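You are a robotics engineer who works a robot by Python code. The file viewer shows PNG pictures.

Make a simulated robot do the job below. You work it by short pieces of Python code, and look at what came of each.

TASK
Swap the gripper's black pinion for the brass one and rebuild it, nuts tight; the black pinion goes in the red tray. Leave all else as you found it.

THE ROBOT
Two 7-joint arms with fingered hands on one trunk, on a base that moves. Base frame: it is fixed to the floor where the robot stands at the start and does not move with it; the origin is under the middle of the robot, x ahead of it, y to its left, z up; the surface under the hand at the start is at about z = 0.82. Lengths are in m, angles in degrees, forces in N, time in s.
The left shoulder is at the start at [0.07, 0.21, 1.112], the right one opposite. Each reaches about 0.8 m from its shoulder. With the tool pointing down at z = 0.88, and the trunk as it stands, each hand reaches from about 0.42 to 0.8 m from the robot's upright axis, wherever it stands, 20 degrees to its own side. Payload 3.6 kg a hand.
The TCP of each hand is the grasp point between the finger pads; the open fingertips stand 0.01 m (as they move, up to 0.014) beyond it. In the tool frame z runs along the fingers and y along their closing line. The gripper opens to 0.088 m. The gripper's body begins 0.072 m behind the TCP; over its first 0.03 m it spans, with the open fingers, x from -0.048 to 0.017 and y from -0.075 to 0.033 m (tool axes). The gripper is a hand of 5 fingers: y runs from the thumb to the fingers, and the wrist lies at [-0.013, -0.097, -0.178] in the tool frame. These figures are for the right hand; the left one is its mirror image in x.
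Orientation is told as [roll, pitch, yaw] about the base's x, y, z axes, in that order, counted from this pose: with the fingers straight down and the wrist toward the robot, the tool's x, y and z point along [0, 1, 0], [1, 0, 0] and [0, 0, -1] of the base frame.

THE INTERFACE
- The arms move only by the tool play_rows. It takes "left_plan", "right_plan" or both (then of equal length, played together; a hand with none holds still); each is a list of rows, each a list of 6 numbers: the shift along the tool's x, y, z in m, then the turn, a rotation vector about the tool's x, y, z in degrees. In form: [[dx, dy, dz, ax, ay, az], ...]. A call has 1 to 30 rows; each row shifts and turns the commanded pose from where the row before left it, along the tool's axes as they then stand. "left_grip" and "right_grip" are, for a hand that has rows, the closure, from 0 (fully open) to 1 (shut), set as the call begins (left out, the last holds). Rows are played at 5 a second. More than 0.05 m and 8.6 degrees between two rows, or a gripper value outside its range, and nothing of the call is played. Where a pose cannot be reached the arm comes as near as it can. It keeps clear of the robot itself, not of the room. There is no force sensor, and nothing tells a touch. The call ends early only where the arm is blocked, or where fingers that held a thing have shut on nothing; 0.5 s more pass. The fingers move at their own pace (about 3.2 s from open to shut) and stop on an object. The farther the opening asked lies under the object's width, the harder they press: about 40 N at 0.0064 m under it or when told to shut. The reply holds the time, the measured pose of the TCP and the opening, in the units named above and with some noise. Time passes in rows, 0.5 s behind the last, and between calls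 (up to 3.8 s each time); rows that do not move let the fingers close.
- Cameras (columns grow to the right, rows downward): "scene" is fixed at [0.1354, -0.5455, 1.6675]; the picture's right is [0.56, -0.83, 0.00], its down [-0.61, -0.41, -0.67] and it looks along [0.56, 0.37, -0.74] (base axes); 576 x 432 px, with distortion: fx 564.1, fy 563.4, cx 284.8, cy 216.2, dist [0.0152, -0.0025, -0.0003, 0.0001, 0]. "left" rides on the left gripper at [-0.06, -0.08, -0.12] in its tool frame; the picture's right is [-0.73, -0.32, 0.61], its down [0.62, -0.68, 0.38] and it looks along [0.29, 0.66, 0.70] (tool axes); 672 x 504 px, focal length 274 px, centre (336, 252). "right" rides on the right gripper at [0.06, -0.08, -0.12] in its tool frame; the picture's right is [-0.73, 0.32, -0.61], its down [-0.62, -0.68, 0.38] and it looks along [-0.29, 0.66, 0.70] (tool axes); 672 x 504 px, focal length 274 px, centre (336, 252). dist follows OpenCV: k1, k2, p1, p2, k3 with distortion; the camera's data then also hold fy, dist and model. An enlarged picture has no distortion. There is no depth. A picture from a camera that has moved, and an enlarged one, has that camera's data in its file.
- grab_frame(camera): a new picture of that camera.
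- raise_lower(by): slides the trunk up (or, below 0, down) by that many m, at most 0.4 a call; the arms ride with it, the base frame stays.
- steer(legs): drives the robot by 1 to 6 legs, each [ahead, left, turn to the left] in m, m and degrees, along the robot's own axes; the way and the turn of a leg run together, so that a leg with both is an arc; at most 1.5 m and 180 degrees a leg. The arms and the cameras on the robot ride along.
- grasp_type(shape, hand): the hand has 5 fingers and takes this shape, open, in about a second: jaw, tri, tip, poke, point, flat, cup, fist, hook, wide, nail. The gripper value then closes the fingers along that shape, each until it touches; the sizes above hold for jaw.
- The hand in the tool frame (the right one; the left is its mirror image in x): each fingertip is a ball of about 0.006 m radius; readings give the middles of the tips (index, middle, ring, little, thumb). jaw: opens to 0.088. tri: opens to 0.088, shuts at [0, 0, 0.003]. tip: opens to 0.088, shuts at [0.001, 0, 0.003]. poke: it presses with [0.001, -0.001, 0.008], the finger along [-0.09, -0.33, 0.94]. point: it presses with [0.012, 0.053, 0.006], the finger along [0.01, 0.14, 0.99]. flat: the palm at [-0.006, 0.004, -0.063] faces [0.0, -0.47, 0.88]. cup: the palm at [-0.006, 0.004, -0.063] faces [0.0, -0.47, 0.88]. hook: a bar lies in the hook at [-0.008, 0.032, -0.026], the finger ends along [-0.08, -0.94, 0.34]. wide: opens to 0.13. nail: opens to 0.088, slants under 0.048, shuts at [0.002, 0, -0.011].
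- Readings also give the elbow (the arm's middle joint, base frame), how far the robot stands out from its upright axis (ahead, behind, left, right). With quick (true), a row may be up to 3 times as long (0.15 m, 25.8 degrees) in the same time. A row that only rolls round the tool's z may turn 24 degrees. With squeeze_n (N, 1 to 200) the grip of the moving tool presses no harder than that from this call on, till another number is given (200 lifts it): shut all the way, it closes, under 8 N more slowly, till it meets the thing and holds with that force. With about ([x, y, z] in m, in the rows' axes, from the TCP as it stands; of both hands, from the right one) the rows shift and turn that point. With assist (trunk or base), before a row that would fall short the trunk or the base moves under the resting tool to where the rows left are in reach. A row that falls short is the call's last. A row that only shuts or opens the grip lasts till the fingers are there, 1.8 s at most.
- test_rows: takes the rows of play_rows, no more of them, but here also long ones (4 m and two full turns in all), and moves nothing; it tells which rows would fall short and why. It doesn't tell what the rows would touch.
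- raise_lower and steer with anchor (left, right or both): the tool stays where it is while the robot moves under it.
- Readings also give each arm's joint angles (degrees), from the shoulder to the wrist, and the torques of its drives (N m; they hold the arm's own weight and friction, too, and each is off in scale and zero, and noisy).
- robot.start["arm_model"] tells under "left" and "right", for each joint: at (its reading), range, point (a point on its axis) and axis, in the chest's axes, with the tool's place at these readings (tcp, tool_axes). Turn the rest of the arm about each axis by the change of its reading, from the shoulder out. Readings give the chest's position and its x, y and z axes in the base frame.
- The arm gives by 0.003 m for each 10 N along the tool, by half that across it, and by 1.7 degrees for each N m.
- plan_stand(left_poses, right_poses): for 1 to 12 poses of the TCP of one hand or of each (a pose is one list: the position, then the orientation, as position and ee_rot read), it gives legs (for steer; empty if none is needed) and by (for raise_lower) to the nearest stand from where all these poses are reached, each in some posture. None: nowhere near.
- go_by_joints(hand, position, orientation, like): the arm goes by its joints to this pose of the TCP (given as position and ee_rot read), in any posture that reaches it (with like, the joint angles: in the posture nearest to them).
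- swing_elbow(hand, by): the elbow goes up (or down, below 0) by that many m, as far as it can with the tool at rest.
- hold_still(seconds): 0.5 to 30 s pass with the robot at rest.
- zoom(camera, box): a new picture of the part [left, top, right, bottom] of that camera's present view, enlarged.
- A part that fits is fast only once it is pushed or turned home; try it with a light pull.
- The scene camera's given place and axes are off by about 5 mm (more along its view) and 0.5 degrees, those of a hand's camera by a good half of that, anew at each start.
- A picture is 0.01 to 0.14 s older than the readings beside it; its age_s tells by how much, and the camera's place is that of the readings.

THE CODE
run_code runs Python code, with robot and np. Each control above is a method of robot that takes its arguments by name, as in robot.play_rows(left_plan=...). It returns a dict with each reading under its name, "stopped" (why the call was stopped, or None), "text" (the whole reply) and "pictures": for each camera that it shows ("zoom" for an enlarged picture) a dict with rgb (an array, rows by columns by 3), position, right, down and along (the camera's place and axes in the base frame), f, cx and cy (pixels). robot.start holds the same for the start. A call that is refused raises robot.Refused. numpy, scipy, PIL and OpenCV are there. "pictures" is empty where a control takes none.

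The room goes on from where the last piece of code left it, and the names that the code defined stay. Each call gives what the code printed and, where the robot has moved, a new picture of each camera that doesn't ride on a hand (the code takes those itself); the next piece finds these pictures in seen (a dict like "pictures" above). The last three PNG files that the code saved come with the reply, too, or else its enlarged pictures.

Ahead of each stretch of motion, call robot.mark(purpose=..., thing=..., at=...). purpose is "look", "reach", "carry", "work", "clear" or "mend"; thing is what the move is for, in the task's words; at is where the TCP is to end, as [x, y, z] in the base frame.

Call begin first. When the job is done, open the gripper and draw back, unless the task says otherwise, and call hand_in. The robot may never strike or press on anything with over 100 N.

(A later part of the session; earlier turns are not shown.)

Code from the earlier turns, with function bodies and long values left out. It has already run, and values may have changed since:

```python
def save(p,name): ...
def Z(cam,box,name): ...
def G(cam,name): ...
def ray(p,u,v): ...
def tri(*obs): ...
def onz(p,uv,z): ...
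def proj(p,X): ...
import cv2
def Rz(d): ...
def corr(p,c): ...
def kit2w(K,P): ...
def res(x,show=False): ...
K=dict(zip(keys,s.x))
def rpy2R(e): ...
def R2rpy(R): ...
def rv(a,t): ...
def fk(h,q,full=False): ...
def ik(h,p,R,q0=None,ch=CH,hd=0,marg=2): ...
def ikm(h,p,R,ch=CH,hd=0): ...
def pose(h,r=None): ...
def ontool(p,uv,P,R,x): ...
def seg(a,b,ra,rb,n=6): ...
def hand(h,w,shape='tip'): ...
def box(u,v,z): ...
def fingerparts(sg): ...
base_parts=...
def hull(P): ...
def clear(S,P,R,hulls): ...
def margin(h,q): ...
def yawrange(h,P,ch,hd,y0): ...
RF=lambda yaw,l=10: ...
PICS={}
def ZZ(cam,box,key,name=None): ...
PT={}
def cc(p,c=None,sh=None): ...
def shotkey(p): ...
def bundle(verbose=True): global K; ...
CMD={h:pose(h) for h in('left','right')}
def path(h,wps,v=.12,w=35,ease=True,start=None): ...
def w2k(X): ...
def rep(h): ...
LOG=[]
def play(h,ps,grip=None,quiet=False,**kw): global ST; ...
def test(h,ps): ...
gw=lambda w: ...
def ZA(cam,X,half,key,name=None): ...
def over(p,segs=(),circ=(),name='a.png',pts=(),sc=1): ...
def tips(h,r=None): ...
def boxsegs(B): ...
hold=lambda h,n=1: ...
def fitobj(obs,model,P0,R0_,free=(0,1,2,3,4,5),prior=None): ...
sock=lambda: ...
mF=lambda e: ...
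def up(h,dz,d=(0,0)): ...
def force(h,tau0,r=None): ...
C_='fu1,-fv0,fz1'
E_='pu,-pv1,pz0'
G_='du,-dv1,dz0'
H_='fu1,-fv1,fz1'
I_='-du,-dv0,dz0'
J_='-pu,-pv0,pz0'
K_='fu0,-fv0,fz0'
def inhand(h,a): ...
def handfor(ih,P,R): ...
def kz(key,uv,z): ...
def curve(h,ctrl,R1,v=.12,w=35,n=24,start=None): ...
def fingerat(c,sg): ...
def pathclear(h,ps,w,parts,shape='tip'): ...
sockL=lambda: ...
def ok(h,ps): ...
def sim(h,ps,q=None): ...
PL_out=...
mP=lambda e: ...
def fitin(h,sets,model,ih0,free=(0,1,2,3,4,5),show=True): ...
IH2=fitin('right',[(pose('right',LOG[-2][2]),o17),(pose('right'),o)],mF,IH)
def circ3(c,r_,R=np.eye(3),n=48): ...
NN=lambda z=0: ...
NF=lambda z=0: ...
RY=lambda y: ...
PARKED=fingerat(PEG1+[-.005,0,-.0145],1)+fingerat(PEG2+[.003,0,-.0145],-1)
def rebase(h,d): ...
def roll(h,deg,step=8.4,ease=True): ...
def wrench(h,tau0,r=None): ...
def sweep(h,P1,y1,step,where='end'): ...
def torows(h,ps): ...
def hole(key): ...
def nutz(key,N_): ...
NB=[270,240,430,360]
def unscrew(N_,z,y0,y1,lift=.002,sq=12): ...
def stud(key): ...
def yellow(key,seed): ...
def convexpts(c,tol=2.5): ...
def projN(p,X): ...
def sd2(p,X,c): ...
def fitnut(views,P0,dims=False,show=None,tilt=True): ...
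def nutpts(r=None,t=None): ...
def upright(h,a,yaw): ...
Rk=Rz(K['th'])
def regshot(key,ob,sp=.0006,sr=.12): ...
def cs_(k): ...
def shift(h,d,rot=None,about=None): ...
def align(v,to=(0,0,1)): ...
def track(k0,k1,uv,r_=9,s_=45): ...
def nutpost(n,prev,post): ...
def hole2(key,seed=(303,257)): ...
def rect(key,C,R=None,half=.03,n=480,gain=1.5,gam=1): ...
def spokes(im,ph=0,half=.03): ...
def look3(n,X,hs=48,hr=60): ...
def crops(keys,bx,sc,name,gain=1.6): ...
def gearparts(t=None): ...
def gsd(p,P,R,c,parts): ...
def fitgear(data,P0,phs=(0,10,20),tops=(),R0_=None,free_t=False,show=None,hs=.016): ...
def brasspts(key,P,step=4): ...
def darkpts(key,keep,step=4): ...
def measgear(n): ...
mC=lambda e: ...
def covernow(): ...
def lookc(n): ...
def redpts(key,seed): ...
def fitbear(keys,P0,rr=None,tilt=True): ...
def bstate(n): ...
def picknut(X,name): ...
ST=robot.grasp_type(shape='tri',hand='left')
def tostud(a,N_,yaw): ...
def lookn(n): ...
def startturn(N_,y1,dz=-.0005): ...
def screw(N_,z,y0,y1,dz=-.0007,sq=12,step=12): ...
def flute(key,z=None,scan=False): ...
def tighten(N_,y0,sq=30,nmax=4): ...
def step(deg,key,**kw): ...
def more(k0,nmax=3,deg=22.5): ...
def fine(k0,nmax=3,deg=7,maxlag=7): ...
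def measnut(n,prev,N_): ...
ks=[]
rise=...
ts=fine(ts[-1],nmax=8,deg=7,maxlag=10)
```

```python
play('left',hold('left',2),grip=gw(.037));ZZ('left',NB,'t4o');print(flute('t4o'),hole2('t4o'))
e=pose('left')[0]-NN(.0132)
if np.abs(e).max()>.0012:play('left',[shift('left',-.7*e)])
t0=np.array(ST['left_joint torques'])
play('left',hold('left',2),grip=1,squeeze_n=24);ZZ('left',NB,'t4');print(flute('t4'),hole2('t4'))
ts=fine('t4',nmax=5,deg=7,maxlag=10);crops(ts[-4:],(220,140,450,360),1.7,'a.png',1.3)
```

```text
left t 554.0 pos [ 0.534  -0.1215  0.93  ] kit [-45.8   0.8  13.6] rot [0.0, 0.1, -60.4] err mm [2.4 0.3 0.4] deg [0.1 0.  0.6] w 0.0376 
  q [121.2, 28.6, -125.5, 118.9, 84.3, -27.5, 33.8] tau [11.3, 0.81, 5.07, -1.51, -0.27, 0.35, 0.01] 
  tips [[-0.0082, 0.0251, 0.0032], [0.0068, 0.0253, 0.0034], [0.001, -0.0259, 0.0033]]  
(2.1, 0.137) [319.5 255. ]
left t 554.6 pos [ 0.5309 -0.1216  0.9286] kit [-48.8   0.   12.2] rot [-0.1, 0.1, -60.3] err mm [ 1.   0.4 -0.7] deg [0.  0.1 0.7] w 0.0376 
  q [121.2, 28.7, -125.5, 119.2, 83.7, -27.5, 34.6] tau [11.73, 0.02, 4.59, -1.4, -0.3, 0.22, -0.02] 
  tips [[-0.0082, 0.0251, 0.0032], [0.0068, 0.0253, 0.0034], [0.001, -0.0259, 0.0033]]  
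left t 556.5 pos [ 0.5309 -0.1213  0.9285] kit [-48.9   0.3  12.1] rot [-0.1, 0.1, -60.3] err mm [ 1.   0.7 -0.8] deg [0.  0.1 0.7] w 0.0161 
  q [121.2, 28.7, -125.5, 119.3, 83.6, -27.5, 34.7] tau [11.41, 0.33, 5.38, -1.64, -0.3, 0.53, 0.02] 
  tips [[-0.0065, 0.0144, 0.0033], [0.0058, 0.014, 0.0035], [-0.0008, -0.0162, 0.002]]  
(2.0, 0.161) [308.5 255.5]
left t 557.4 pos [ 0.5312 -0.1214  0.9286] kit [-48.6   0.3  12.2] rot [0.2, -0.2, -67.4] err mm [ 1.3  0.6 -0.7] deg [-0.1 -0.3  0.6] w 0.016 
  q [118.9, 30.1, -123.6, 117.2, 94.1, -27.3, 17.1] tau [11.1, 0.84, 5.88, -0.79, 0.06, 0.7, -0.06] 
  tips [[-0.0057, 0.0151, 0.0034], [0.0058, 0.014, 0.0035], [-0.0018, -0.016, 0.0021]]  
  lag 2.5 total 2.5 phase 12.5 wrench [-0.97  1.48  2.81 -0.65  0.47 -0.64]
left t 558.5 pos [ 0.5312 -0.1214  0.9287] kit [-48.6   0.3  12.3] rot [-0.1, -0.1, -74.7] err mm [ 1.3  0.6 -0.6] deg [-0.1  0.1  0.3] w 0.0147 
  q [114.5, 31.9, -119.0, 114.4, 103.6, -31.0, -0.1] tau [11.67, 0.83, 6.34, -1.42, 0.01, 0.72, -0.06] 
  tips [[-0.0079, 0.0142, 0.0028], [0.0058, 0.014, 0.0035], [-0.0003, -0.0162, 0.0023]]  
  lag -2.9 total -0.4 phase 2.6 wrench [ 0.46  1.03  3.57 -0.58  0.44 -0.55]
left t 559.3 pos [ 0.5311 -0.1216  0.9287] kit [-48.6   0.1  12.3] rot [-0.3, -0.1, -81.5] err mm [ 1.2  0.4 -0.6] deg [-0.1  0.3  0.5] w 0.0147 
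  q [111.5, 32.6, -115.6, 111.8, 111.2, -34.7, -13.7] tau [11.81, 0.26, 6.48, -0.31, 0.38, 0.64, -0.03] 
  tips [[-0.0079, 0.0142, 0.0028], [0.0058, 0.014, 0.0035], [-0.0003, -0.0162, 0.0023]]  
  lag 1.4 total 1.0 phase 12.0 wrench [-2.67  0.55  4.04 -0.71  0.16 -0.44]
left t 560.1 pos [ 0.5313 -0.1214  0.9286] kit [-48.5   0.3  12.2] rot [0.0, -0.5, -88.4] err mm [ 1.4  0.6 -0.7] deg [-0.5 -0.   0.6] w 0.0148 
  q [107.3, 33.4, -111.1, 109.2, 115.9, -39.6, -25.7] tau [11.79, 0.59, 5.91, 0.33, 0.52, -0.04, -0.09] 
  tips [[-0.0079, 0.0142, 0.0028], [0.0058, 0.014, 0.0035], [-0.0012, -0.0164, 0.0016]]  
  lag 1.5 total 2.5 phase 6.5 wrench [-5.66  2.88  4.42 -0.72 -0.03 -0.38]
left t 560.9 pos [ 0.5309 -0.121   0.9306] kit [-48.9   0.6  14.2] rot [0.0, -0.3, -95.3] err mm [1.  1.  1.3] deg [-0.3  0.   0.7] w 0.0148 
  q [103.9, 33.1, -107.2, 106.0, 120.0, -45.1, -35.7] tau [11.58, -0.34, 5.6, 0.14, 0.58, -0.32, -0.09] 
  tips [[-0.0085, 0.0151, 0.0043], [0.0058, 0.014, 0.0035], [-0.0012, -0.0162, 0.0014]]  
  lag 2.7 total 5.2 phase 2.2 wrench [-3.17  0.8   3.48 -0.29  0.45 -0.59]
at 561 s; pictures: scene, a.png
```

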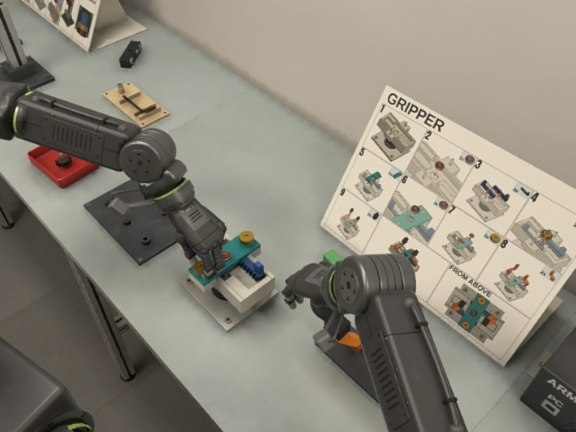

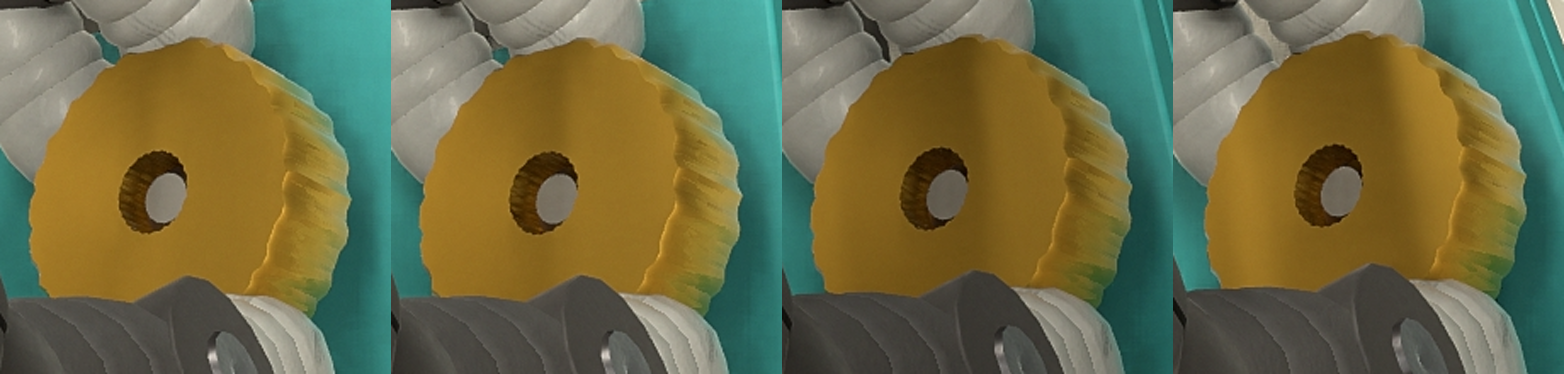

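```python
ts2=fine(ts[-1],nmax=5,deg=7,maxlag=11);crops(ts2[-4:],(220,140,450,360),1.7,'a.png',1.3)
```

```text
left t 561.8 pos [ 0.5314 -0.1226  0.9292] kit [-48.1  -0.8  12.8] rot [0.1, -0.1, -102.6] err mm [ 1.5 -0.6 -0.1] deg [-0.1 -0.1  0.4] w 0.0148 
  q [101.2, 32.0, -104.1, 103.0, 122.7, -50.4, -44.6] tau [11.67, -0.29, 5.26, -0.14, 0.42, -0.25, -0.1] 
  tips [[-0.0074, 0.0154, 0.0027], [0.0058, 0.014, 0.0035], [-0.0033, -0.0167, 0.0013]]  
  lag 5.0 total 5.0 phase 0.2 wrench [-2.9   0.73  2.49 -0.27  0.24 -0.41]
at 562 s; pictures: scene, a.png
```

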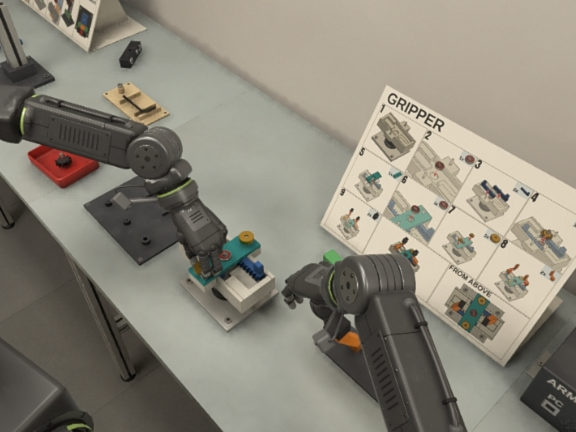

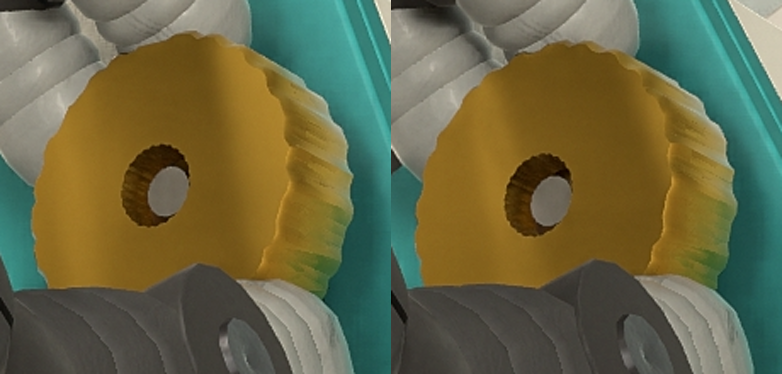

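```python
step(7,'t5')
def studdepth(key):
    from scipy.ndimage import map_coordinates as mc
    im=PICS[key]['rgb'].astype(float);p=cs_(key);h_=hole2(key);z=K['cz']+K['hn'];t=np.linspace(0,2*np.pi,90,endpoint=False);U=np.c_[np.cos(t),np.sin(t),0*t]
    L=cv2.GaussianBlur(np.log(im[...,0]+8),(0,0),.7);Bq=cv2.GaussianBlur(im[...,2]/(im[...,0]+5),(0,0),.7)
    S=lambda I,X:mc(I,(projN(p,X)-.5).T[::-1],order=1)
    best=max(((np.clip(S(L,C+U*.00345)-S(L,C+U*.00295),-.05,.3).mean(),tuple(C)) for C in[onz(p,h_+[a,b],z) for a in np.arange(-3,3.1,.25) for b in np.arange(-3,3.1,.25)]));C=np.array(best[1])
    D=np.arange(.0015,.004,.00002);sc=[(S(Bq,C-[0,0,d]+U*.00175)-S(Bq,C-[0,0,d]+U*.00225)).mean() for d in D];return round(D[np.argmax(sc)]*1e3,2)
print({k:studdepth(k) for k in['l24','l25','l26','l27','t3o','t3','t4o','t4','t5']});print({k:studdepth(k) for k in['l37','l38','l39','t1x','t2o','t2','t2f1']})
```

```text
left t 562.8 pos [ 0.5311 -0.1222  0.9301] kit [-48.5  -0.5  13.7] rot [0.0, -0.2, -109.5] err mm [ 1.2 -0.2  0.8] deg [-0.2  0.1  0.5] w 0.0149 
  q [99.4, 30.8, -102.4, 99.9, 125.9, -55.4, -53.0] tau [13.18, 1.21, 6.03, -1.51, 0.01, 0.01, -0.21] 
  tips [[-0.0068, 0.0143, 0.0035], [0.0058, 0.014, 0.0035], [-0.0033, -0.0167, 0.0013]]  
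phase (1.4, 0.132) [-1.15  3.52  4.81 -0.42 -0.02 -0.25]
{'l24': np.float64(1.76), 'l25': np.float64(1.72), 'l26': np.float64(1.8), 'l27': np.float64(2.16), 't3o': np.float64(1.84), 't3': np.float64(1.7), 't4o': np.float64(1.66), 't4': np.float64(1.56), 't5': np.float64(1.62)}
{'l37': np.float64(1.72), 'l38': np.float64(1.76), 'l39': np.float64(2.18), 't1x': np.float64(1.6), 't2o': np.float64(1.64), 't2': np.float64(1.52), 't2f1': np.float64(1.5)}
at 563 s; pictures: scene, 757_zoom.png
```

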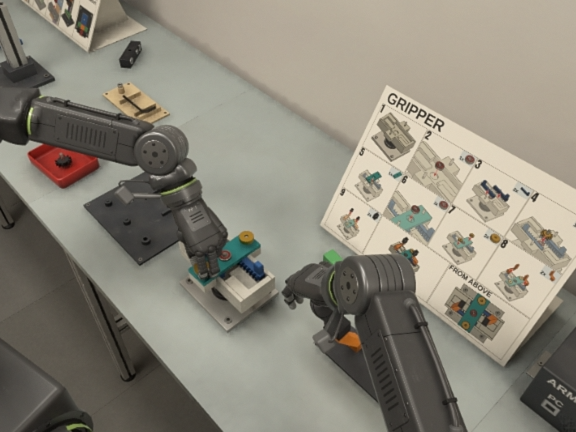

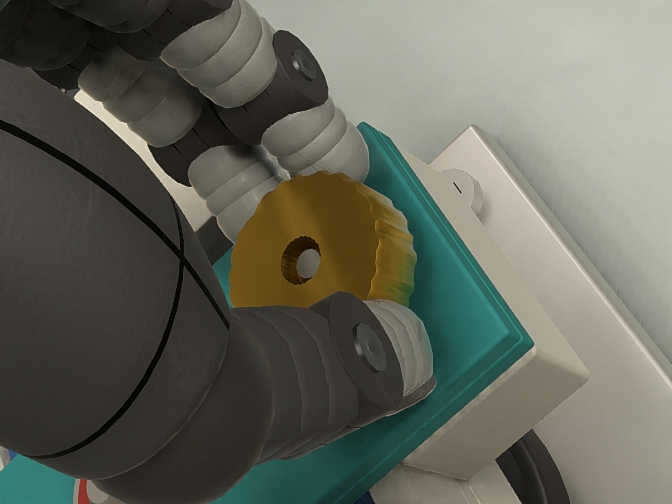

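```python
LW2=(kit2w(K,(.05,.20,.07)),RY(-100))
robot.mark(purpose='clear',thing='near nut',at=LW2[0].tolist())
p1=path('left',[up('left',.022)],v=.06,ease=False);p2=curve('left',[kit2w(K,(-.045,.02,.075)),LW2[0]],LW2[1],v=.14,start=p1[-1])
if ok('left',p1+p2):play('left',hold('left')+p1+p2,grip=gw(.04),squeeze_n=15)
ZZ('scene',[180,218,286,298],'s93');crops(['s21','s93'],(0,60,576,435),1.25,'c.png',1.05)
PEG1=w2k(PT['peg1']);PEG2=w2k(PT['peg2']);RkL=Rk@Rz(180)
ZA('left',kit2w(K,(0,0,0)),100,'l93','a.png')
regshot('r20',[('pnr',145,204),('pfr',172,303)])
oL={'s20':[(H_,225,278),(C_,285,333),('fu1,-fv0,fz0',272,372),('fu1,-fv1,fz0',212,318),('du,-dv0,dz0',398,237),(G_,346,193),('pu,-pv0,pz0',383,248),(E_,352,220)],'r20':[('fu1,-fv1,fz0',229,151),('fu1,-fv0,fz0',194,208),(K_,194,237),(H_,293,176),(C_,261,236),(J_,322,352),(I_,362,385)]}
aL=fitobj(oL,mF,kit2w(K,PEG2+[0,0,-.0145]),RkL)
sg_=lambda a:[s_ for i in(0,3) for s_ in boxsegs([a[0]+a[1]@(x-sock()) for x in fingerparts(1)[i]])]
over(PICS['r20'],sg_(aL),name='b.png')
```

```text
left t 567.0 pos [0.677  0.0519 0.9858] kit [ 52.5 203.   69.4] rot [0.1, -0.2, -99.8] err mm [ 3.1  2.3 -0.6] deg [-0.2 -0.1  0.2] w 0.0399 
  q [102.3, 34.8, -103.2, 60.6, 138.0, -80.5, -78.2] tau [14.41, 0.0, 5.37, -0.65, 0.43, 0.0, -0.04] 
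  tips [[-0.0076, 0.0253, 0.0037], [0.0066, 0.026, 0.0029], [-0.0016, -0.0268, 0.0037]]  
r20 shot [ 0.2 -0.   0.1] [-0.02  0.01  0.01] res [ 0.8 -0.3 -0.8  0.4]
shift mm [-0.8 -0.7 -0.5] rot [0.  3.5 0.4] sd [0.3 0.2 0.2] [0.4 0.4 0.6] rms 1.0
at 567 s; pictures: scene, c.png, a.png, b.png
```

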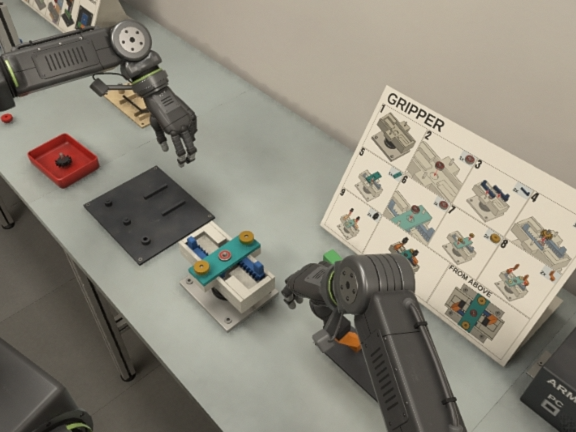

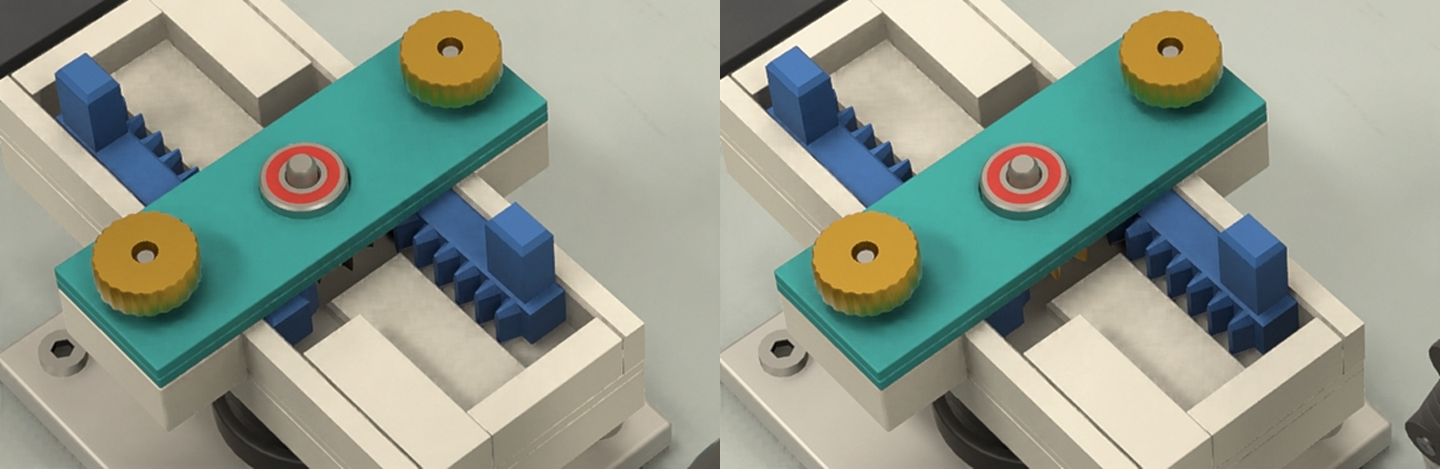

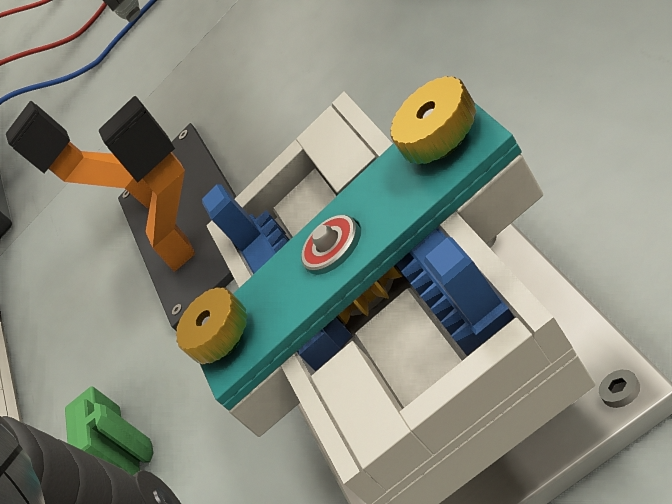

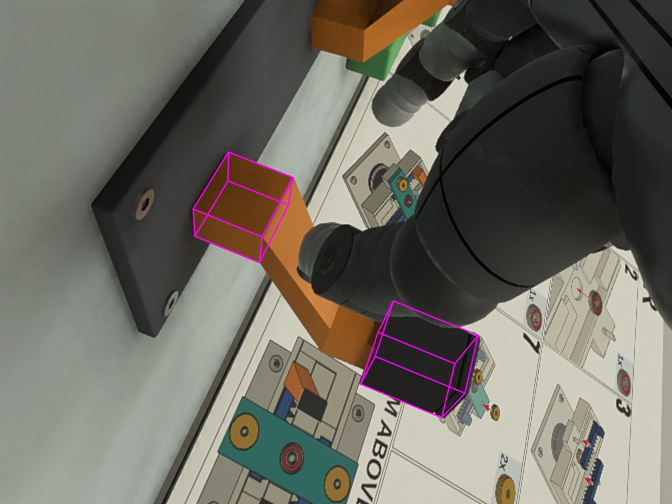

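```python
regshot('l93',[('-n,0,hn',426,111),('n,0,hn',203,319),('0,0,hs',320,231),('-bu,bv,bz',617,386),('-hu,-hv,hz',344,92),('-hu,hv,hz',555,319),('hu,hv,hz',339,486)])
mRP=lambda e:np.array(e)*[.005,.0075,.018]
RPL=fitobj({'s93':[((0,0,1),(798-720)/1.25,60+61/1.25),((-1,-1,0),(813-720)/1.25,60+141/1.25),((1,-1,0),(838-720)/1.25,60+125/1.25)],'l93':[((0,0,1),442,256)],'l75':[((0,0,1),406,365)]},mRP,kit2w(K,sockL()),Rk,free=(0,1,2))
RPR=fitobj({'s93':[((0,0,1),(1252-720)/1.25,60+232/1.25),((-1,-1,0),(1259-720)/1.25,60+313/1.25),((1,-1,0),(1287-720)/1.25,60+295/1.25)],'l93':[((0,0,1),212,198)],'l75':[((0,0,1),247,127)]},mRP,kit2w(K,sock()),Rk,free=(0,1,2))
print(w2k(RPL[0])*1e3,w2k(RPR[0])*1e3)
over(PICS['s93'],[s_ for a_ in(RPL,RPR) for s_ in boxsegs([a_[0]+Rk@mRP(x) for x in box((-1,1),(-1,1),(0,1))])],name='a.png',sc=2)
RL2=RF(90.4,-50.5);GLp=aL[0]+aL[1]@[0,0,.0097]-RL2[:,2]*.003-RL2[:,1]*.0003
pre=GLp+Rk@[-.03,0,.028]
p1=curve('right',[kit2w(K,(-.01,-.27,.03)),kit2w(K,(.005,-.32,-.015)),pre],RL2,v=.1,w=28);p2=path('right',[(GLp,RL2)],v=.035,start=p1[-1])
c=pathclear('right',p1+p2,.05,PARKED+base_parts)
back=[(GLp+[0,0,.02],RL2)]+[(p,RL2) for p,_ in PL_out[::-1][1::2]]+[(kit2w(K,(-.027,.056,.004)),RF(90,-56))]
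test('right',p1+p2[-1:]+back);print(sim('right',p1+p2)[::2])
```

```text
l93 shot [0.8 0.6 0.1] [-0.11  0.1  -0.08] res [-0.1 -1.  -1.2 -0.6 -0.5  2.6  0.3  1.  -0.7 -0.9 -1.7  0.4  4.7 -0.8]
shift mm [-0.3  3.8  2.2] rot [0. 0. 0.] sd [0.2 0.2 0.3] [0. 0. 0.] rms 2.7
shift mm [ 0.5 -3.   1.5] rot [0. 0. 0.] sd [0.2 0.3 0.3] [0. 0. 0.] rms 2.3
[-24.2116  59.247   -4.8179] [ 24.3345 -58.4465  -5.5512]
min clear mm [ 35.  25.  29.  26.   8.   5.  11.   8.  83. 147. 152. 152.   6.] rows [ 8 17  5  5 17 16 17 17  0  0  0  0 17] 18
every row is in reach
right fingertips at the last pose, as now bent (base frame): [[0.572, -0.041, 0.913], [0.579, -0.043, 0.924], [0.538, -0.072, 0.964], [0.539, -0.073, 0.975], [0.559, -0.105, 0.919]]
[[ 76.  72. -69. 119. 105. -65. -35.  28. -61. 110.]
 [ 73.  81. -69. 124. 103. -58. -42.  23. -63. 110.]
 [ 69.  90. -72. 128.  99. -46. -51.  19. -64. 111.]
 [ 65.  96. -77. 130.  92. -31. -59.  16. -64. 112.]
 [ 61.  98. -83. 128.  82. -15. -62.  15. -64. 112.]
 [ 61.  95. -88. 124.  66.  -7. -54.  16. -64. 111.]
 [ 60.  93. -88. 122.  68.  -6. -56.  17. -64. 111.]
 [ 59.  91. -88. 119.  72.  -5. -60.  18. -64. 110.]
 [ 59.  89. -89. 116.  78.  -5. -66.  19. -64. 110.]]
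at 567 s; pictures: scene, a.png
```

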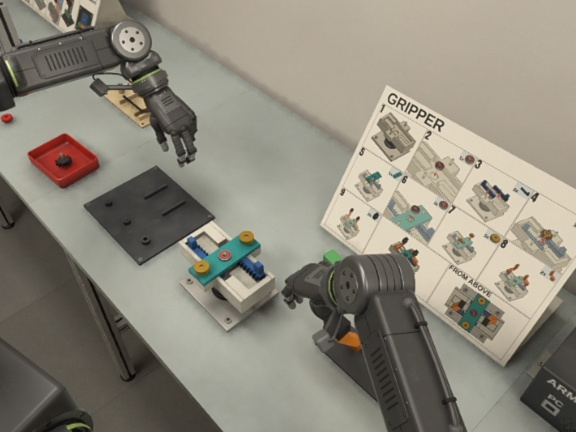

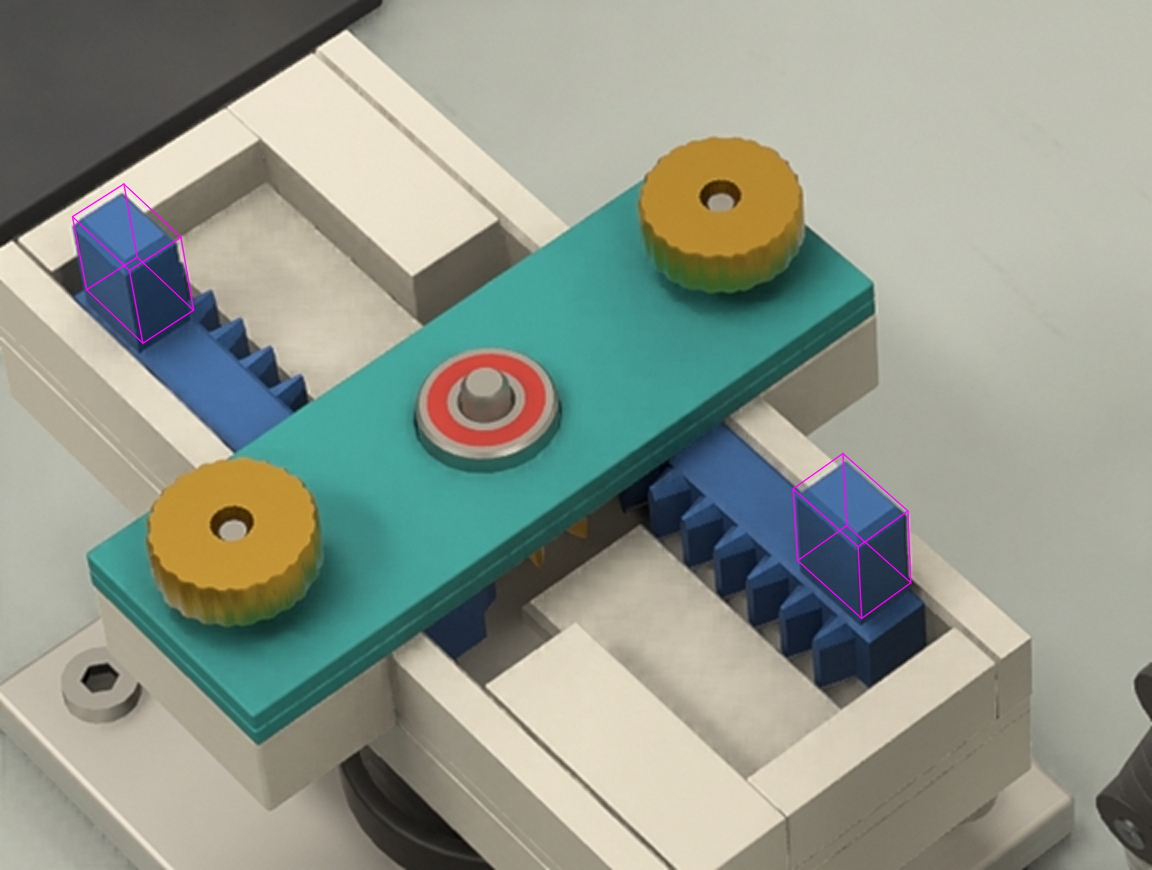

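```python
E=np.array([np.array(r_['right_position'])-c_[0] for h,c_,r_ in LOG if h=='right'][22:]);print(np.median(E,0)*1e3)
robot.mark(purpose='reach',thing="gripper's left finger",at=GLp.tolist())
ST=robot.grasp_type(shape='tip',hand='right')
play('right',p1+p2,grip=gw(.031))
FB=[210,230,450,410]
ZZ('right',FB,'r94','a.png');ZA('scene',kit2w(K,PEG2+[0,0,.04]),48,'s94','b.png')
T=tips('right');print([(aL[1].T@(t-aL[0])*1e3).round(1) for t in(T[0],T[4])])
```

```text
[-0.0604  0.0656  0.2174]
right t 572.8 pos [ 0.5785 -0.4634  0.8365] kit [  77.8 -321.   -79.9] rot [-50.4, -0.1, 76.9] err mm [ 0.1 -0.  -0.8] deg [0.1 0.1 0.1] w 0.0311 
  q [56.6, 89.0, -85.5, 116.4, 82.1, -5.0, -70.4] tau [4.86, 4.86, 5.7, 1.31, 0.04, 0.67, 0.0] 
  tips [[-0.0004, 0.0214, 0.0028], [-0.0078, -0.0029, -0.039], [-0.0004, -0.0221, 0.0033]]  
[array([ -0.2, -21.1,   9.3]), array([-0.7, 22.4,  9. ])]
at 573 s; pictures: scene, a.png, b.png
```

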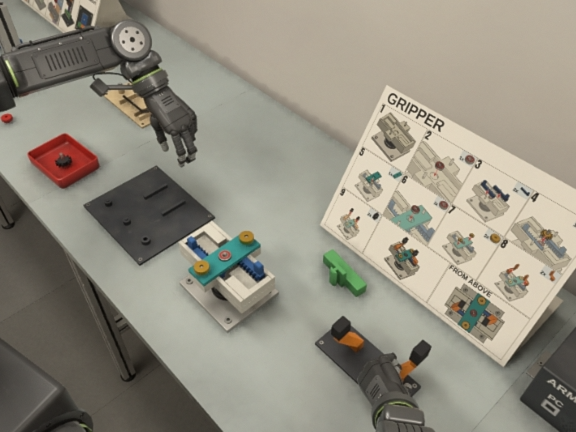

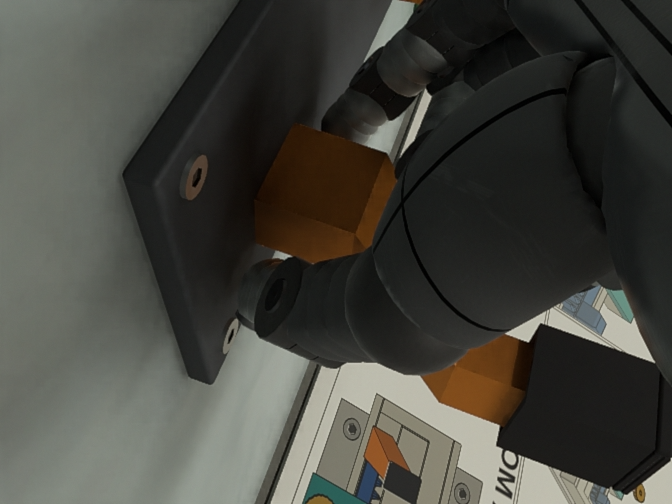

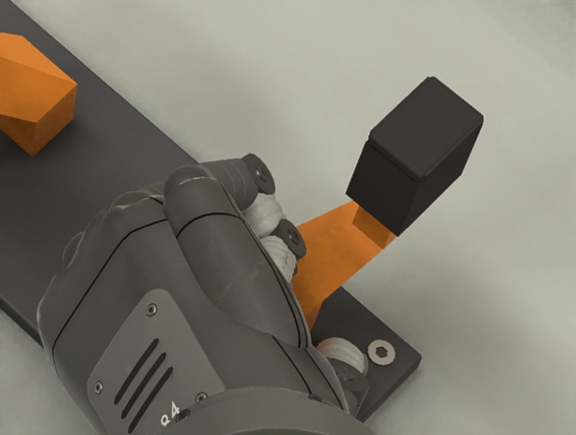

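```python
import inspect
print(CMD['right'], pose('right'))
print(aL)
print(IH2)
print(np.round(Rk,3), np.round(RkL,3))
print(K)
print(len(PL_out))
for P,R in PL_out[::4]: print(np.round(w2k(P)*1000,1), np.round(R2rpy(R),1))
```

```text
(array([ 0.5784, -0.4634,  0.8373]), array([[-0.6193,  0.2281,  0.7513],
       [ 0.1451,  0.9736, -0.176 ],
       [-0.7716, -0.    , -0.6361]])) (array([ 0.5785, -0.4634,  0.8365]), array([[-0.6205,  0.2267,  0.7507],
       [ 0.1458,  0.974 , -0.1736],
       [-0.7705,  0.0017, -0.6374]]))
(array([ 0.5802, -0.4635,  0.8257]), array([[-0.9717, -0.2287,  0.0598],
       [ 0.2282, -0.9735, -0.0147],
       [ 0.0616, -0.0006,  0.9981]]))
(array([0.0073, 0.0017, 0.007 ]), array([[ 0.537 ,  0.0015, -0.8436],
       [ 0.0285, -0.9995,  0.0164],
       [-0.8431, -0.0329, -0.5368]]))
[[ 0.972  0.235  0.   ]
 [-0.235  0.972 -0.   ]
 [-0.     0.     1.   ]] [[-0.972 -0.235  0.   ]
 [ 0.235 -0.972  0.   ]
 [ 0.     0.     1.   ]]
{'cx': np.float64(0.5783365131733936), 'cy': np.float64(-0.13307123562330184), 'cz': np.float64(0.9163722464429949), 'th': np.float64(-13.585400656589584), 'a': np.float64(0.061761192222975415), 'b': np.float64(0.02088157733168033), 'n': np.float64(0.04806587544172785), 'hn': np.float64(0.014577083898225056), 'hs': np.float64(0.007637016350237895), 'hu': np.float64(0.036860331929144854), 'hv': np.float64(0.08515900240225054), 'hz': np.float64(-0.00743393196393812), 'bu': np.float64(0.046081948759048454), 'bv': np.float64(0.056038694785517956), 'bz': np.float64(-0.08307350071960116), 'fu0': np.float64(0.015706790288572504), 'fu1': np.float64(0.0320380986145926), 'fv0': np.float64(0.04532827084089802), 'fv1': np.float64(0.06549590639935894), 'fz0': np.float64(-0.007039773095664104), 'fz1': np.float64(0.013401683567832195),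 'pu': np.float64(0.009848309946415904), 'pv0': np.float64(0.03731788696036819), 'pv1': np.float64(0.04774605672841662), 'pz0': np.float64(0.039399916561048125), 'du': np.float64(0.013101599819724042), 'dv0': np.float64(0.03426291289133329), 'dv1': np.float64(0.050789540076836344), 'dz0': np.float64(0.05359744787003306), 'dz1': np.float64(0.07796525955017379), 'sl': np.float64(-0.00047539771446093834)}
19
[-18.7  44.2  41.5] [-55.1  -0.1  76.5]
[  8.6 -50.8  48.9] [-55.9  -0.6  77. ]
[  23.1 -149.4   42.8] [-56.7  -1.   77.5]
[  36.  -246.6   24.6] [-57.6  -1.5  78.1]
[  61.4 -322.6  -27.9] [-58.6  -2.1  78.7]
at 573 s; pictures: none, as the robot has not moved
```

```python
ZZ('right',FB,'r95','a.png')
ZA('scene',aL[0]+np.array([0,0,.03]),48,'s95','b.png')
ZZ('right',[0,0,672,504],'r95f','c.png')
print({k:np.round(v*1000,1) for k,v in mF.items()} if isinstance(mF,dict) else mF)
print(sockL(), sock())
print(inhand('right',aL))
```

```text
<function <lambda> at 0x7f7081b09580>
[-0.0239  0.0554 -0.007 ] [ 0.0239 -0.0554 -0.007 ]
(array([0.0073, 0.0003, 0.0081]), array([[ 0.5888,  0.0004, -0.8083],
       [ 0.0022, -1.    ,  0.001 ],
       [-0.8083, -0.0023, -0.5888]]))
at 573 s; pictures: a.png, b.png, c.png
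```

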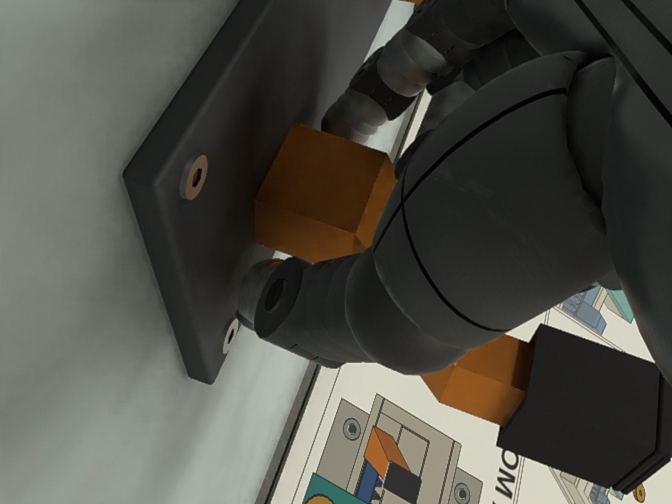

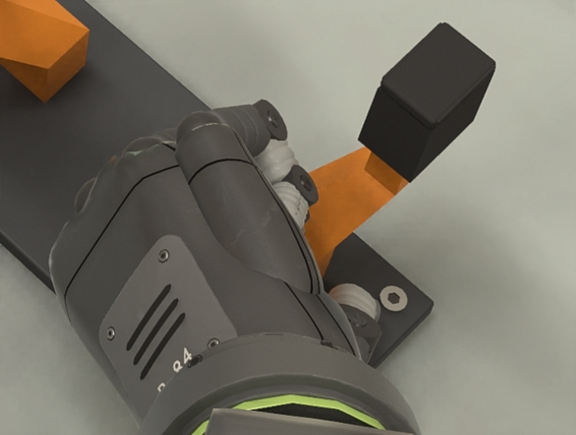

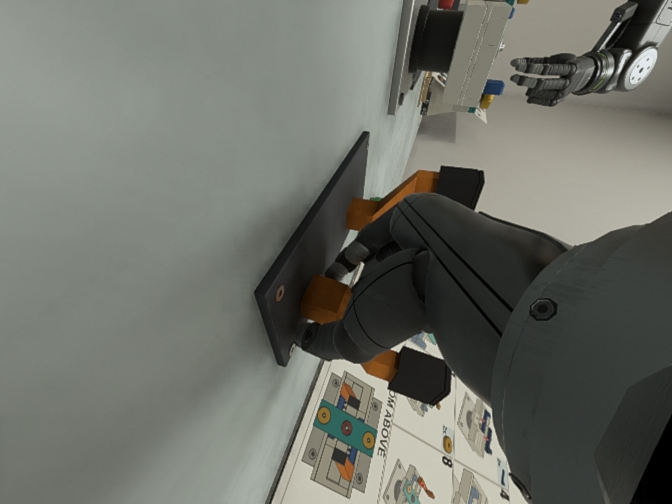

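```python
robot.mark(purpose='reach',thing='left orange finger of the gripper',at=[float(x) for x in CMD['right'][0]])
r=play('right',hold('right',4),grip=1.0,squeeze_n=18)
print(r['text'][:1500])
ZZ('right',FB,'r96','a.png')
ZA('scene',aL[0]+np.array([0,0,.03]),48,'s96','b.png')
```

```text
right t 574.6 pos [ 0.5783 -0.4635  0.8361] kit [  77.6 -321.2  -80.3] rot [-50.4, -0.1, 76.9] err mm [-0.1 -0.1 -1.2] deg [0.1 0.1 0.1] w 0.0156 
  q [56.5, 89.0, -85.5, 116.4, 81.5, -4.9, -69.9] tau [5.56, 5.16, 5.37, 1.16, 0.06, 0.53, 0.0] 
  tips [[0.0001, 0.0139, 0.0029], [-0.0067, -0.0027, -0.047], [0.0001, -0.0128, 0.0013]]  
Traceback (most recent call last):
  File "code143", line 4, in <module>
    print(r['text'][:1500])
          ~^^^^^^^^
TypeError: 'bool' object is not subscriptable
at 575 s; pictures: scene
```

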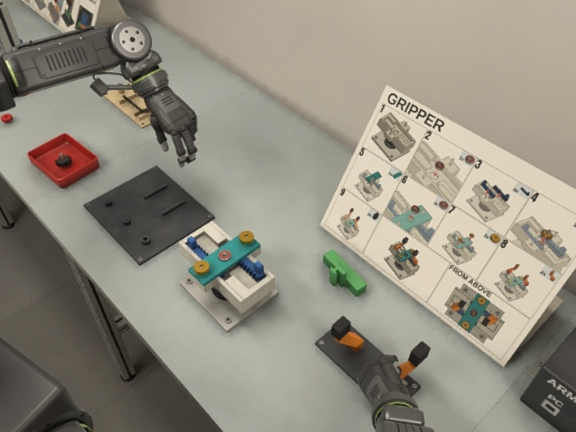

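```python
ZZ('right',FB,'r96','a.png')
ZA('scene',aL[0]+np.array([0,0,.03]),48,'s96','b.png')
print(type(LOG), len(LOG), type(LOG[-1]))
x=LOG[-1]
print(x.keys() if isinstance(x,dict) else x)
```

```text
<class 'list'> 181 <class 'tuple'>
('right', (array([ 0.5784, -0.4634,  0.8373]), array([[-0.6193,  0.2281,  0.7513],
       [ 0.1451,  0.9736, -0.176 ],
       [-0.7716, -0.    , -0.6361]])), {'stopped': None, 'text': "clock: 574.6\nleft_position: [0.6773, 0.0516, 0.9858]\nleft_ee_rot: [0.0, -0.2, -99.5]\nleft_width: 0.0399\nleft_shape: tri\nleft_fingertips: [[-0.0076, 0.0253, 0.0037], [0.0066, 0.026, 0.0029], [0.0217, -0.0046, -0.0469], [0.0313, -0.0064, -0.0523], [-0.0016, -0.0268, 0.0037]]\nleft_joint angles: [102.3, 34.7, -103.1, 60.5, 138.0, -80.6, -78.1]\nleft_joint torques: [15.04, 0.01, 4.58, -0.67, 0.37, 0.04, -0.04]\nleft_elbow: [0.4264, 0.2416, 1.1619]\nright_position: [0.5783, -0.4635, 0.8361]\nright_ee_rot: [-50.4, -0.1, 76.9]\nright_width: 0.0156\nright_shape: tip\nright_fingertips: [[0.0001, 0.0139, 0.0029], [-0.0067, -0.0027, -0.047], [-0.0213, -0.0058, -0.0511], [-0.0299, -0.0061, -0.0564], [0.0001, -0.0128, 0.0013]]\nright_joint angles: [56.5, 89.0, -85.5, 116.4, 81.5, -4.9, -69.9]\nright_joint torques: [5.56, 5.16, 5.37, 1.16, 0.06, 0.53, 0.0]\nright_elbow: [0.1904, -0.6345, 1.0964]\nright joints allow a turn about the tool's z of: [0.0, -150.0]\ntrunk travel left (down, up): [-0.646, 0.294]\nrobot x, y, heading: [0.0919, -0.1168, -0.1]\nstands out: [0.663, 0.267, 0.43, 0.58]\nchest position: [0.0948, -0.1205, 1.1092]\nchest axes: [[1.0, -0.0012, -0.0028], [0.0012, 1.0, 0.0008], [0.0028, -0.0008, 1.0]]", 'clock': 574.6, 'left_position': [0.6773, 0.0516, 0.9858], 'left_ee_rot': [0.0, -0.2, -99.5], 'left_width': 0.0399, 'left_shape': 'tri', 'left_fingertips':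 [[-0.0076, 0.0253, 0.0037], [0.0066, 0.026, 0.0029], [0.0217, -0.0046, -0.0469], [0.0313, -0.0064, -0.0523], [-0.0016, -0.0268, 0.0037]], 'left_joint angles': [102.3, 34.7, -103.1, 60.5, 138.0, -80.6, -78.1], 'left_joint torques': [15.04, 0.01, 4.58, -0.67, 0.37, 0.04, -0.04], 'left_elbow': [0.4264, 0.2416, 1.1619], 'right_position': [0.5783, -0.4635, 0.8361], 'right_ee_rot': [-50.4, -0.1, 76.9], 'right_width': 0.0156, 'right_shape': 'tip', 'right_fingertips': [[0.0001, 0.0139, 0.0029], [-0.0067, -0.0027, -0.047], [-0.0213, -0.0058, -0.0511], [-0.0299, -0.0061, -0.0564], [0.0001, -0.0128, 0.0013]], 'right_joint angles': [56.5, 89.0, -85.5, 116.4, 81.5, -4.9, -69.9], 'right_joint torques': [5.56, 5.16, 5.37, 1.16, 0.06, 0.53, 0.0], 'right_elbow': [0.1904, -0.6345, 1.0964], "right joints allow a turn about the tool's z of": [0.0, -150.0], 'trunk travel left (down, up)': [-0.646, 0.294], 'robot x, y, heading': [0.0919, -0.1168, -0.1], 'stands out': [0.663, 0.267, 0.43, 0.58], 'chest position': [0.0948, -0.1205, 1.1092], 'chest axes': [[1.0, -0.0012, -0.0028], [0.0012, 1.0, 0.0008], [0.0028, -0.0008, 1.0]]})
at 575 s; pictures: a.png, b.png
```

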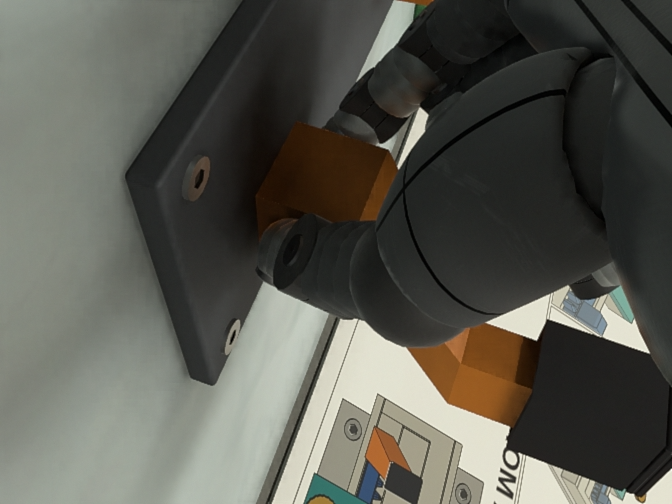

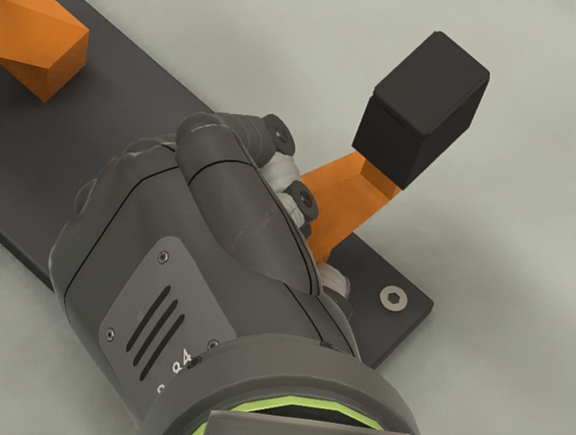

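```python
for i,(h,c,r) in enumerate(LOG[:45]):
    if h=='right':
        print(i,r['clock'],np.round(w2k(c[0])*1000,1),np.round(w2k(np.array(r['right_position']))*1000,1),r['right_ee_rot'],r['right_width'],r['right_fingertips'][0],r['right_fingertips'][4], np.round(r['right_joint angles']))
```

```text
0 6.3 [  42.7 -139.4   65.7] [  40.8 -140.6   65.1] [11.6, 1.9, 59.0] 0.0364 [-0.0002, 0.0236, 0.0032] [-0.0003, -0.025, 0.0018] [-53. 131.  48. 102. 138. -46. -28.]
1 13.2 [ 37.6 -57.6  39.9] [ 36.7 -57.1  40.5] [15.1, 0.2, 76.3] 0.0365 [-0.0002, 0.0236, 0.0032] [-0.0003, -0.025, 0.0018] [ 94.  39. -92.  88. 123. -65. -30.]
2 14.8 [ 26.4 -55.8   4.6] [ 26.  -56.3   3.6] [15.1, 0.1, 76.3] 0.03 [-0.0006, 0.0212, 0.0027] [-0.0005, -0.0222, 0.0029] [ 90.  40. -93.  91. 120. -61. -30.]
3 16.6 [ 26.4 -55.8   4.6] [ 25.8 -56.    3.3] [15.1, 0.1, 76.3] 0.0129 [0.0008, 0.0137, 0.0032] [0.0004, -0.0135, 0.0025] [ 90.  40. -93.  91. 120. -60. -30.]
4 18.2 [ 26.4 -55.8  12.6] [ 26.1 -54.7  12.6] [15.0, 0.1, 76.3] 0.0131 [0.0004, 0.0139, 0.0036] [0.0009, -0.0125, 0.0019] [ 90.  40. -92.  91. 120. -61. -29.]
5 19.8 [ 26.4 -55.8  38.6] [ 27.1 -54.4  37.3] [15.1, 0.2, 76.3] 0.0131 [0.0004, 0.0139, 0.0036] [0.0009, -0.0125, 0.0019] [ 92.  40. -91.  90. 121. -63. -28.]
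6 22.7 [  81.4 -237.   -61.3] [  81.7 -236.7  -61.6] [18.0, -0.8, 76.5] 0.0139 [0.0004, 0.0139, 0.0036] [0.0009, -0.0125, 0.0019] [ 80.  54. -91.  73. 129. -75. -61.]
7 24.5 [  81.4 -237.3  -80.3] [  81.  -236.1  -81.5] [18.0, -0.8, 76.5] 0.014 [0.0004, 0.0139, 0.0036] [0.0009, -0.0125, 0.0019] [ 78.  53. -91.  72. 129. -74. -63.]
8 26.1 [  81.4 -237.3  -80.3] [  80.8 -236.2  -81.5] [18.0, -0.7, 76.5] 0.0325 [0.0011, 0.0179, 0.0031] [0.001, -0.0236, 0.0025] [ 78.  53. -91.  72. 129. -74. -63.]
9 27.6 [ 103.4 -237.3  -30.3] [ 102.1 -236.3  -30.7] [18.0, -0.9, 76.5] 0.0325 [0.0002, 0.0217, 0.003] [0.0002, -0.0233, 0.0029] [ 85.  51. -94.  66. 132. -79. -62.]
10 31.2 [-67.5  53.8  38.6] [-67.9  56.4  39.1] [-54.8, -0.1, 76.4] 0.0325 [0.0002, 0.0217, 0.003] [0.0002, -0.0233, 0.0029] [ 106.   14. -112.  133.   24.  -77.   43.]
11 34.0 [-27.4  53.1   4.4] [-28.4  53.2   3. ] [-54.8, 0.0, 76.4] 0.0263 [0.0004, 0.0199, 0.0038] [0.0003, -0.0205, 0.003] [ 104.   16. -119.  127.   16.  -69.   45.]
12 35.0 [-26.2  53.1   5.2] [-25.1  55.6   4. ] [-54.8, 0.0, 76.4] 0.0127 [0.0003, 0.013, 0.0028] [0.0006, -0.0144, 0.0034] [ 104.   16. -119.  126.   17.  -68.   45.]
13 37.3 [-26.2  53.1  37.2] [-26.6  52.3  35.9] [-54.8, 0.1, 76.4] 0.011 [-0.0003, 0.0139, 0.0035] [-0.0003, -0.0121, 0.0013] [ 110.   17. -117.  128.   23.  -67.   43.]
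14 42.4 [  78.6 -321.7  -60.6] [  78.4 -322.8  -61.2] [-58.8, -2.4, 78.7] 0.011 [-0.0003, 0.0139, 0.0035] [-0.0003, -0.0121, 0.0013] [ 63.  91. -94. 117.  64.   5. -58.]
15 44.2 [  77.6 -322.1  -78.9] [  76.7 -323.2  -79.8] [-57.6, -1.2, 78.1] 0.0118 [0.0, 0.0149, 0.003] [0.0001, -0.0108, 0.0026] [ 62.  89. -95. 116.  78.   6. -72.]
16 46.5 [  77.6 -322.1  -78.9] [  76.2 -323.2  -79.9] [-57.5, -1.3, 78.2] 0.0338 [-0.0004, 0.022, 0.0029] [0.0002, -0.0234, 0.0018] [ 61.  89. -95. 116.  79.   6. -74.]
17 48.0 [  37.6 -322.2  -43.9] [  38.6 -320.4  -44.7] [-57.5, -1.3, 78.2] 0.0338 [-0.0004, 0.022, 0.0029] [0.0002, -0.0234, 0.0018] [  55.   98.  -87.  127.  111.    4. -105.]
at 575 s; pictures: none, as the robot has not moved
```

```python
P,R=CMD['right']
robot.mark(purpose='carry',thing='left orange finger of the gripper',at=[float(x) for x in kit2w(K,(-0.026,0.0589,0.003))])
ps=path('right',[(P+np.array([0,0,0.024]),R)],v=0.03)
print(len(ps),ok('right',ps))
play('right',ps)
ZZ('right',FB,'r97','a.png')
ZA('scene',aL[0]+np.array([0,0,.05]),48,'s97','b.png')
```

```text
5 True
right t 576.0 pos [ 0.5779 -0.4639  0.8599] kit [  77.3 -321.7  -56.5] rot [-50.4, -0.1, 76.9] err mm [-0.5 -0.5 -1.4] deg [0.1 0.1 0.1] w 0.0155 
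  q [58.1, 91.0, -83.4, 118.5, 85.1, -8.1, -71.6] tau [5.45, 5.74, 6.07, 1.21, 0.07, 0.67, -0.06] 
  tips [[0.0001, 0.0139, 0.0029], [-0.0066, -0.0023, -0.0479], [0.0017, -0.0125, 0.0024]]
at 576 s; pictures: scene, a.png, b.png
```

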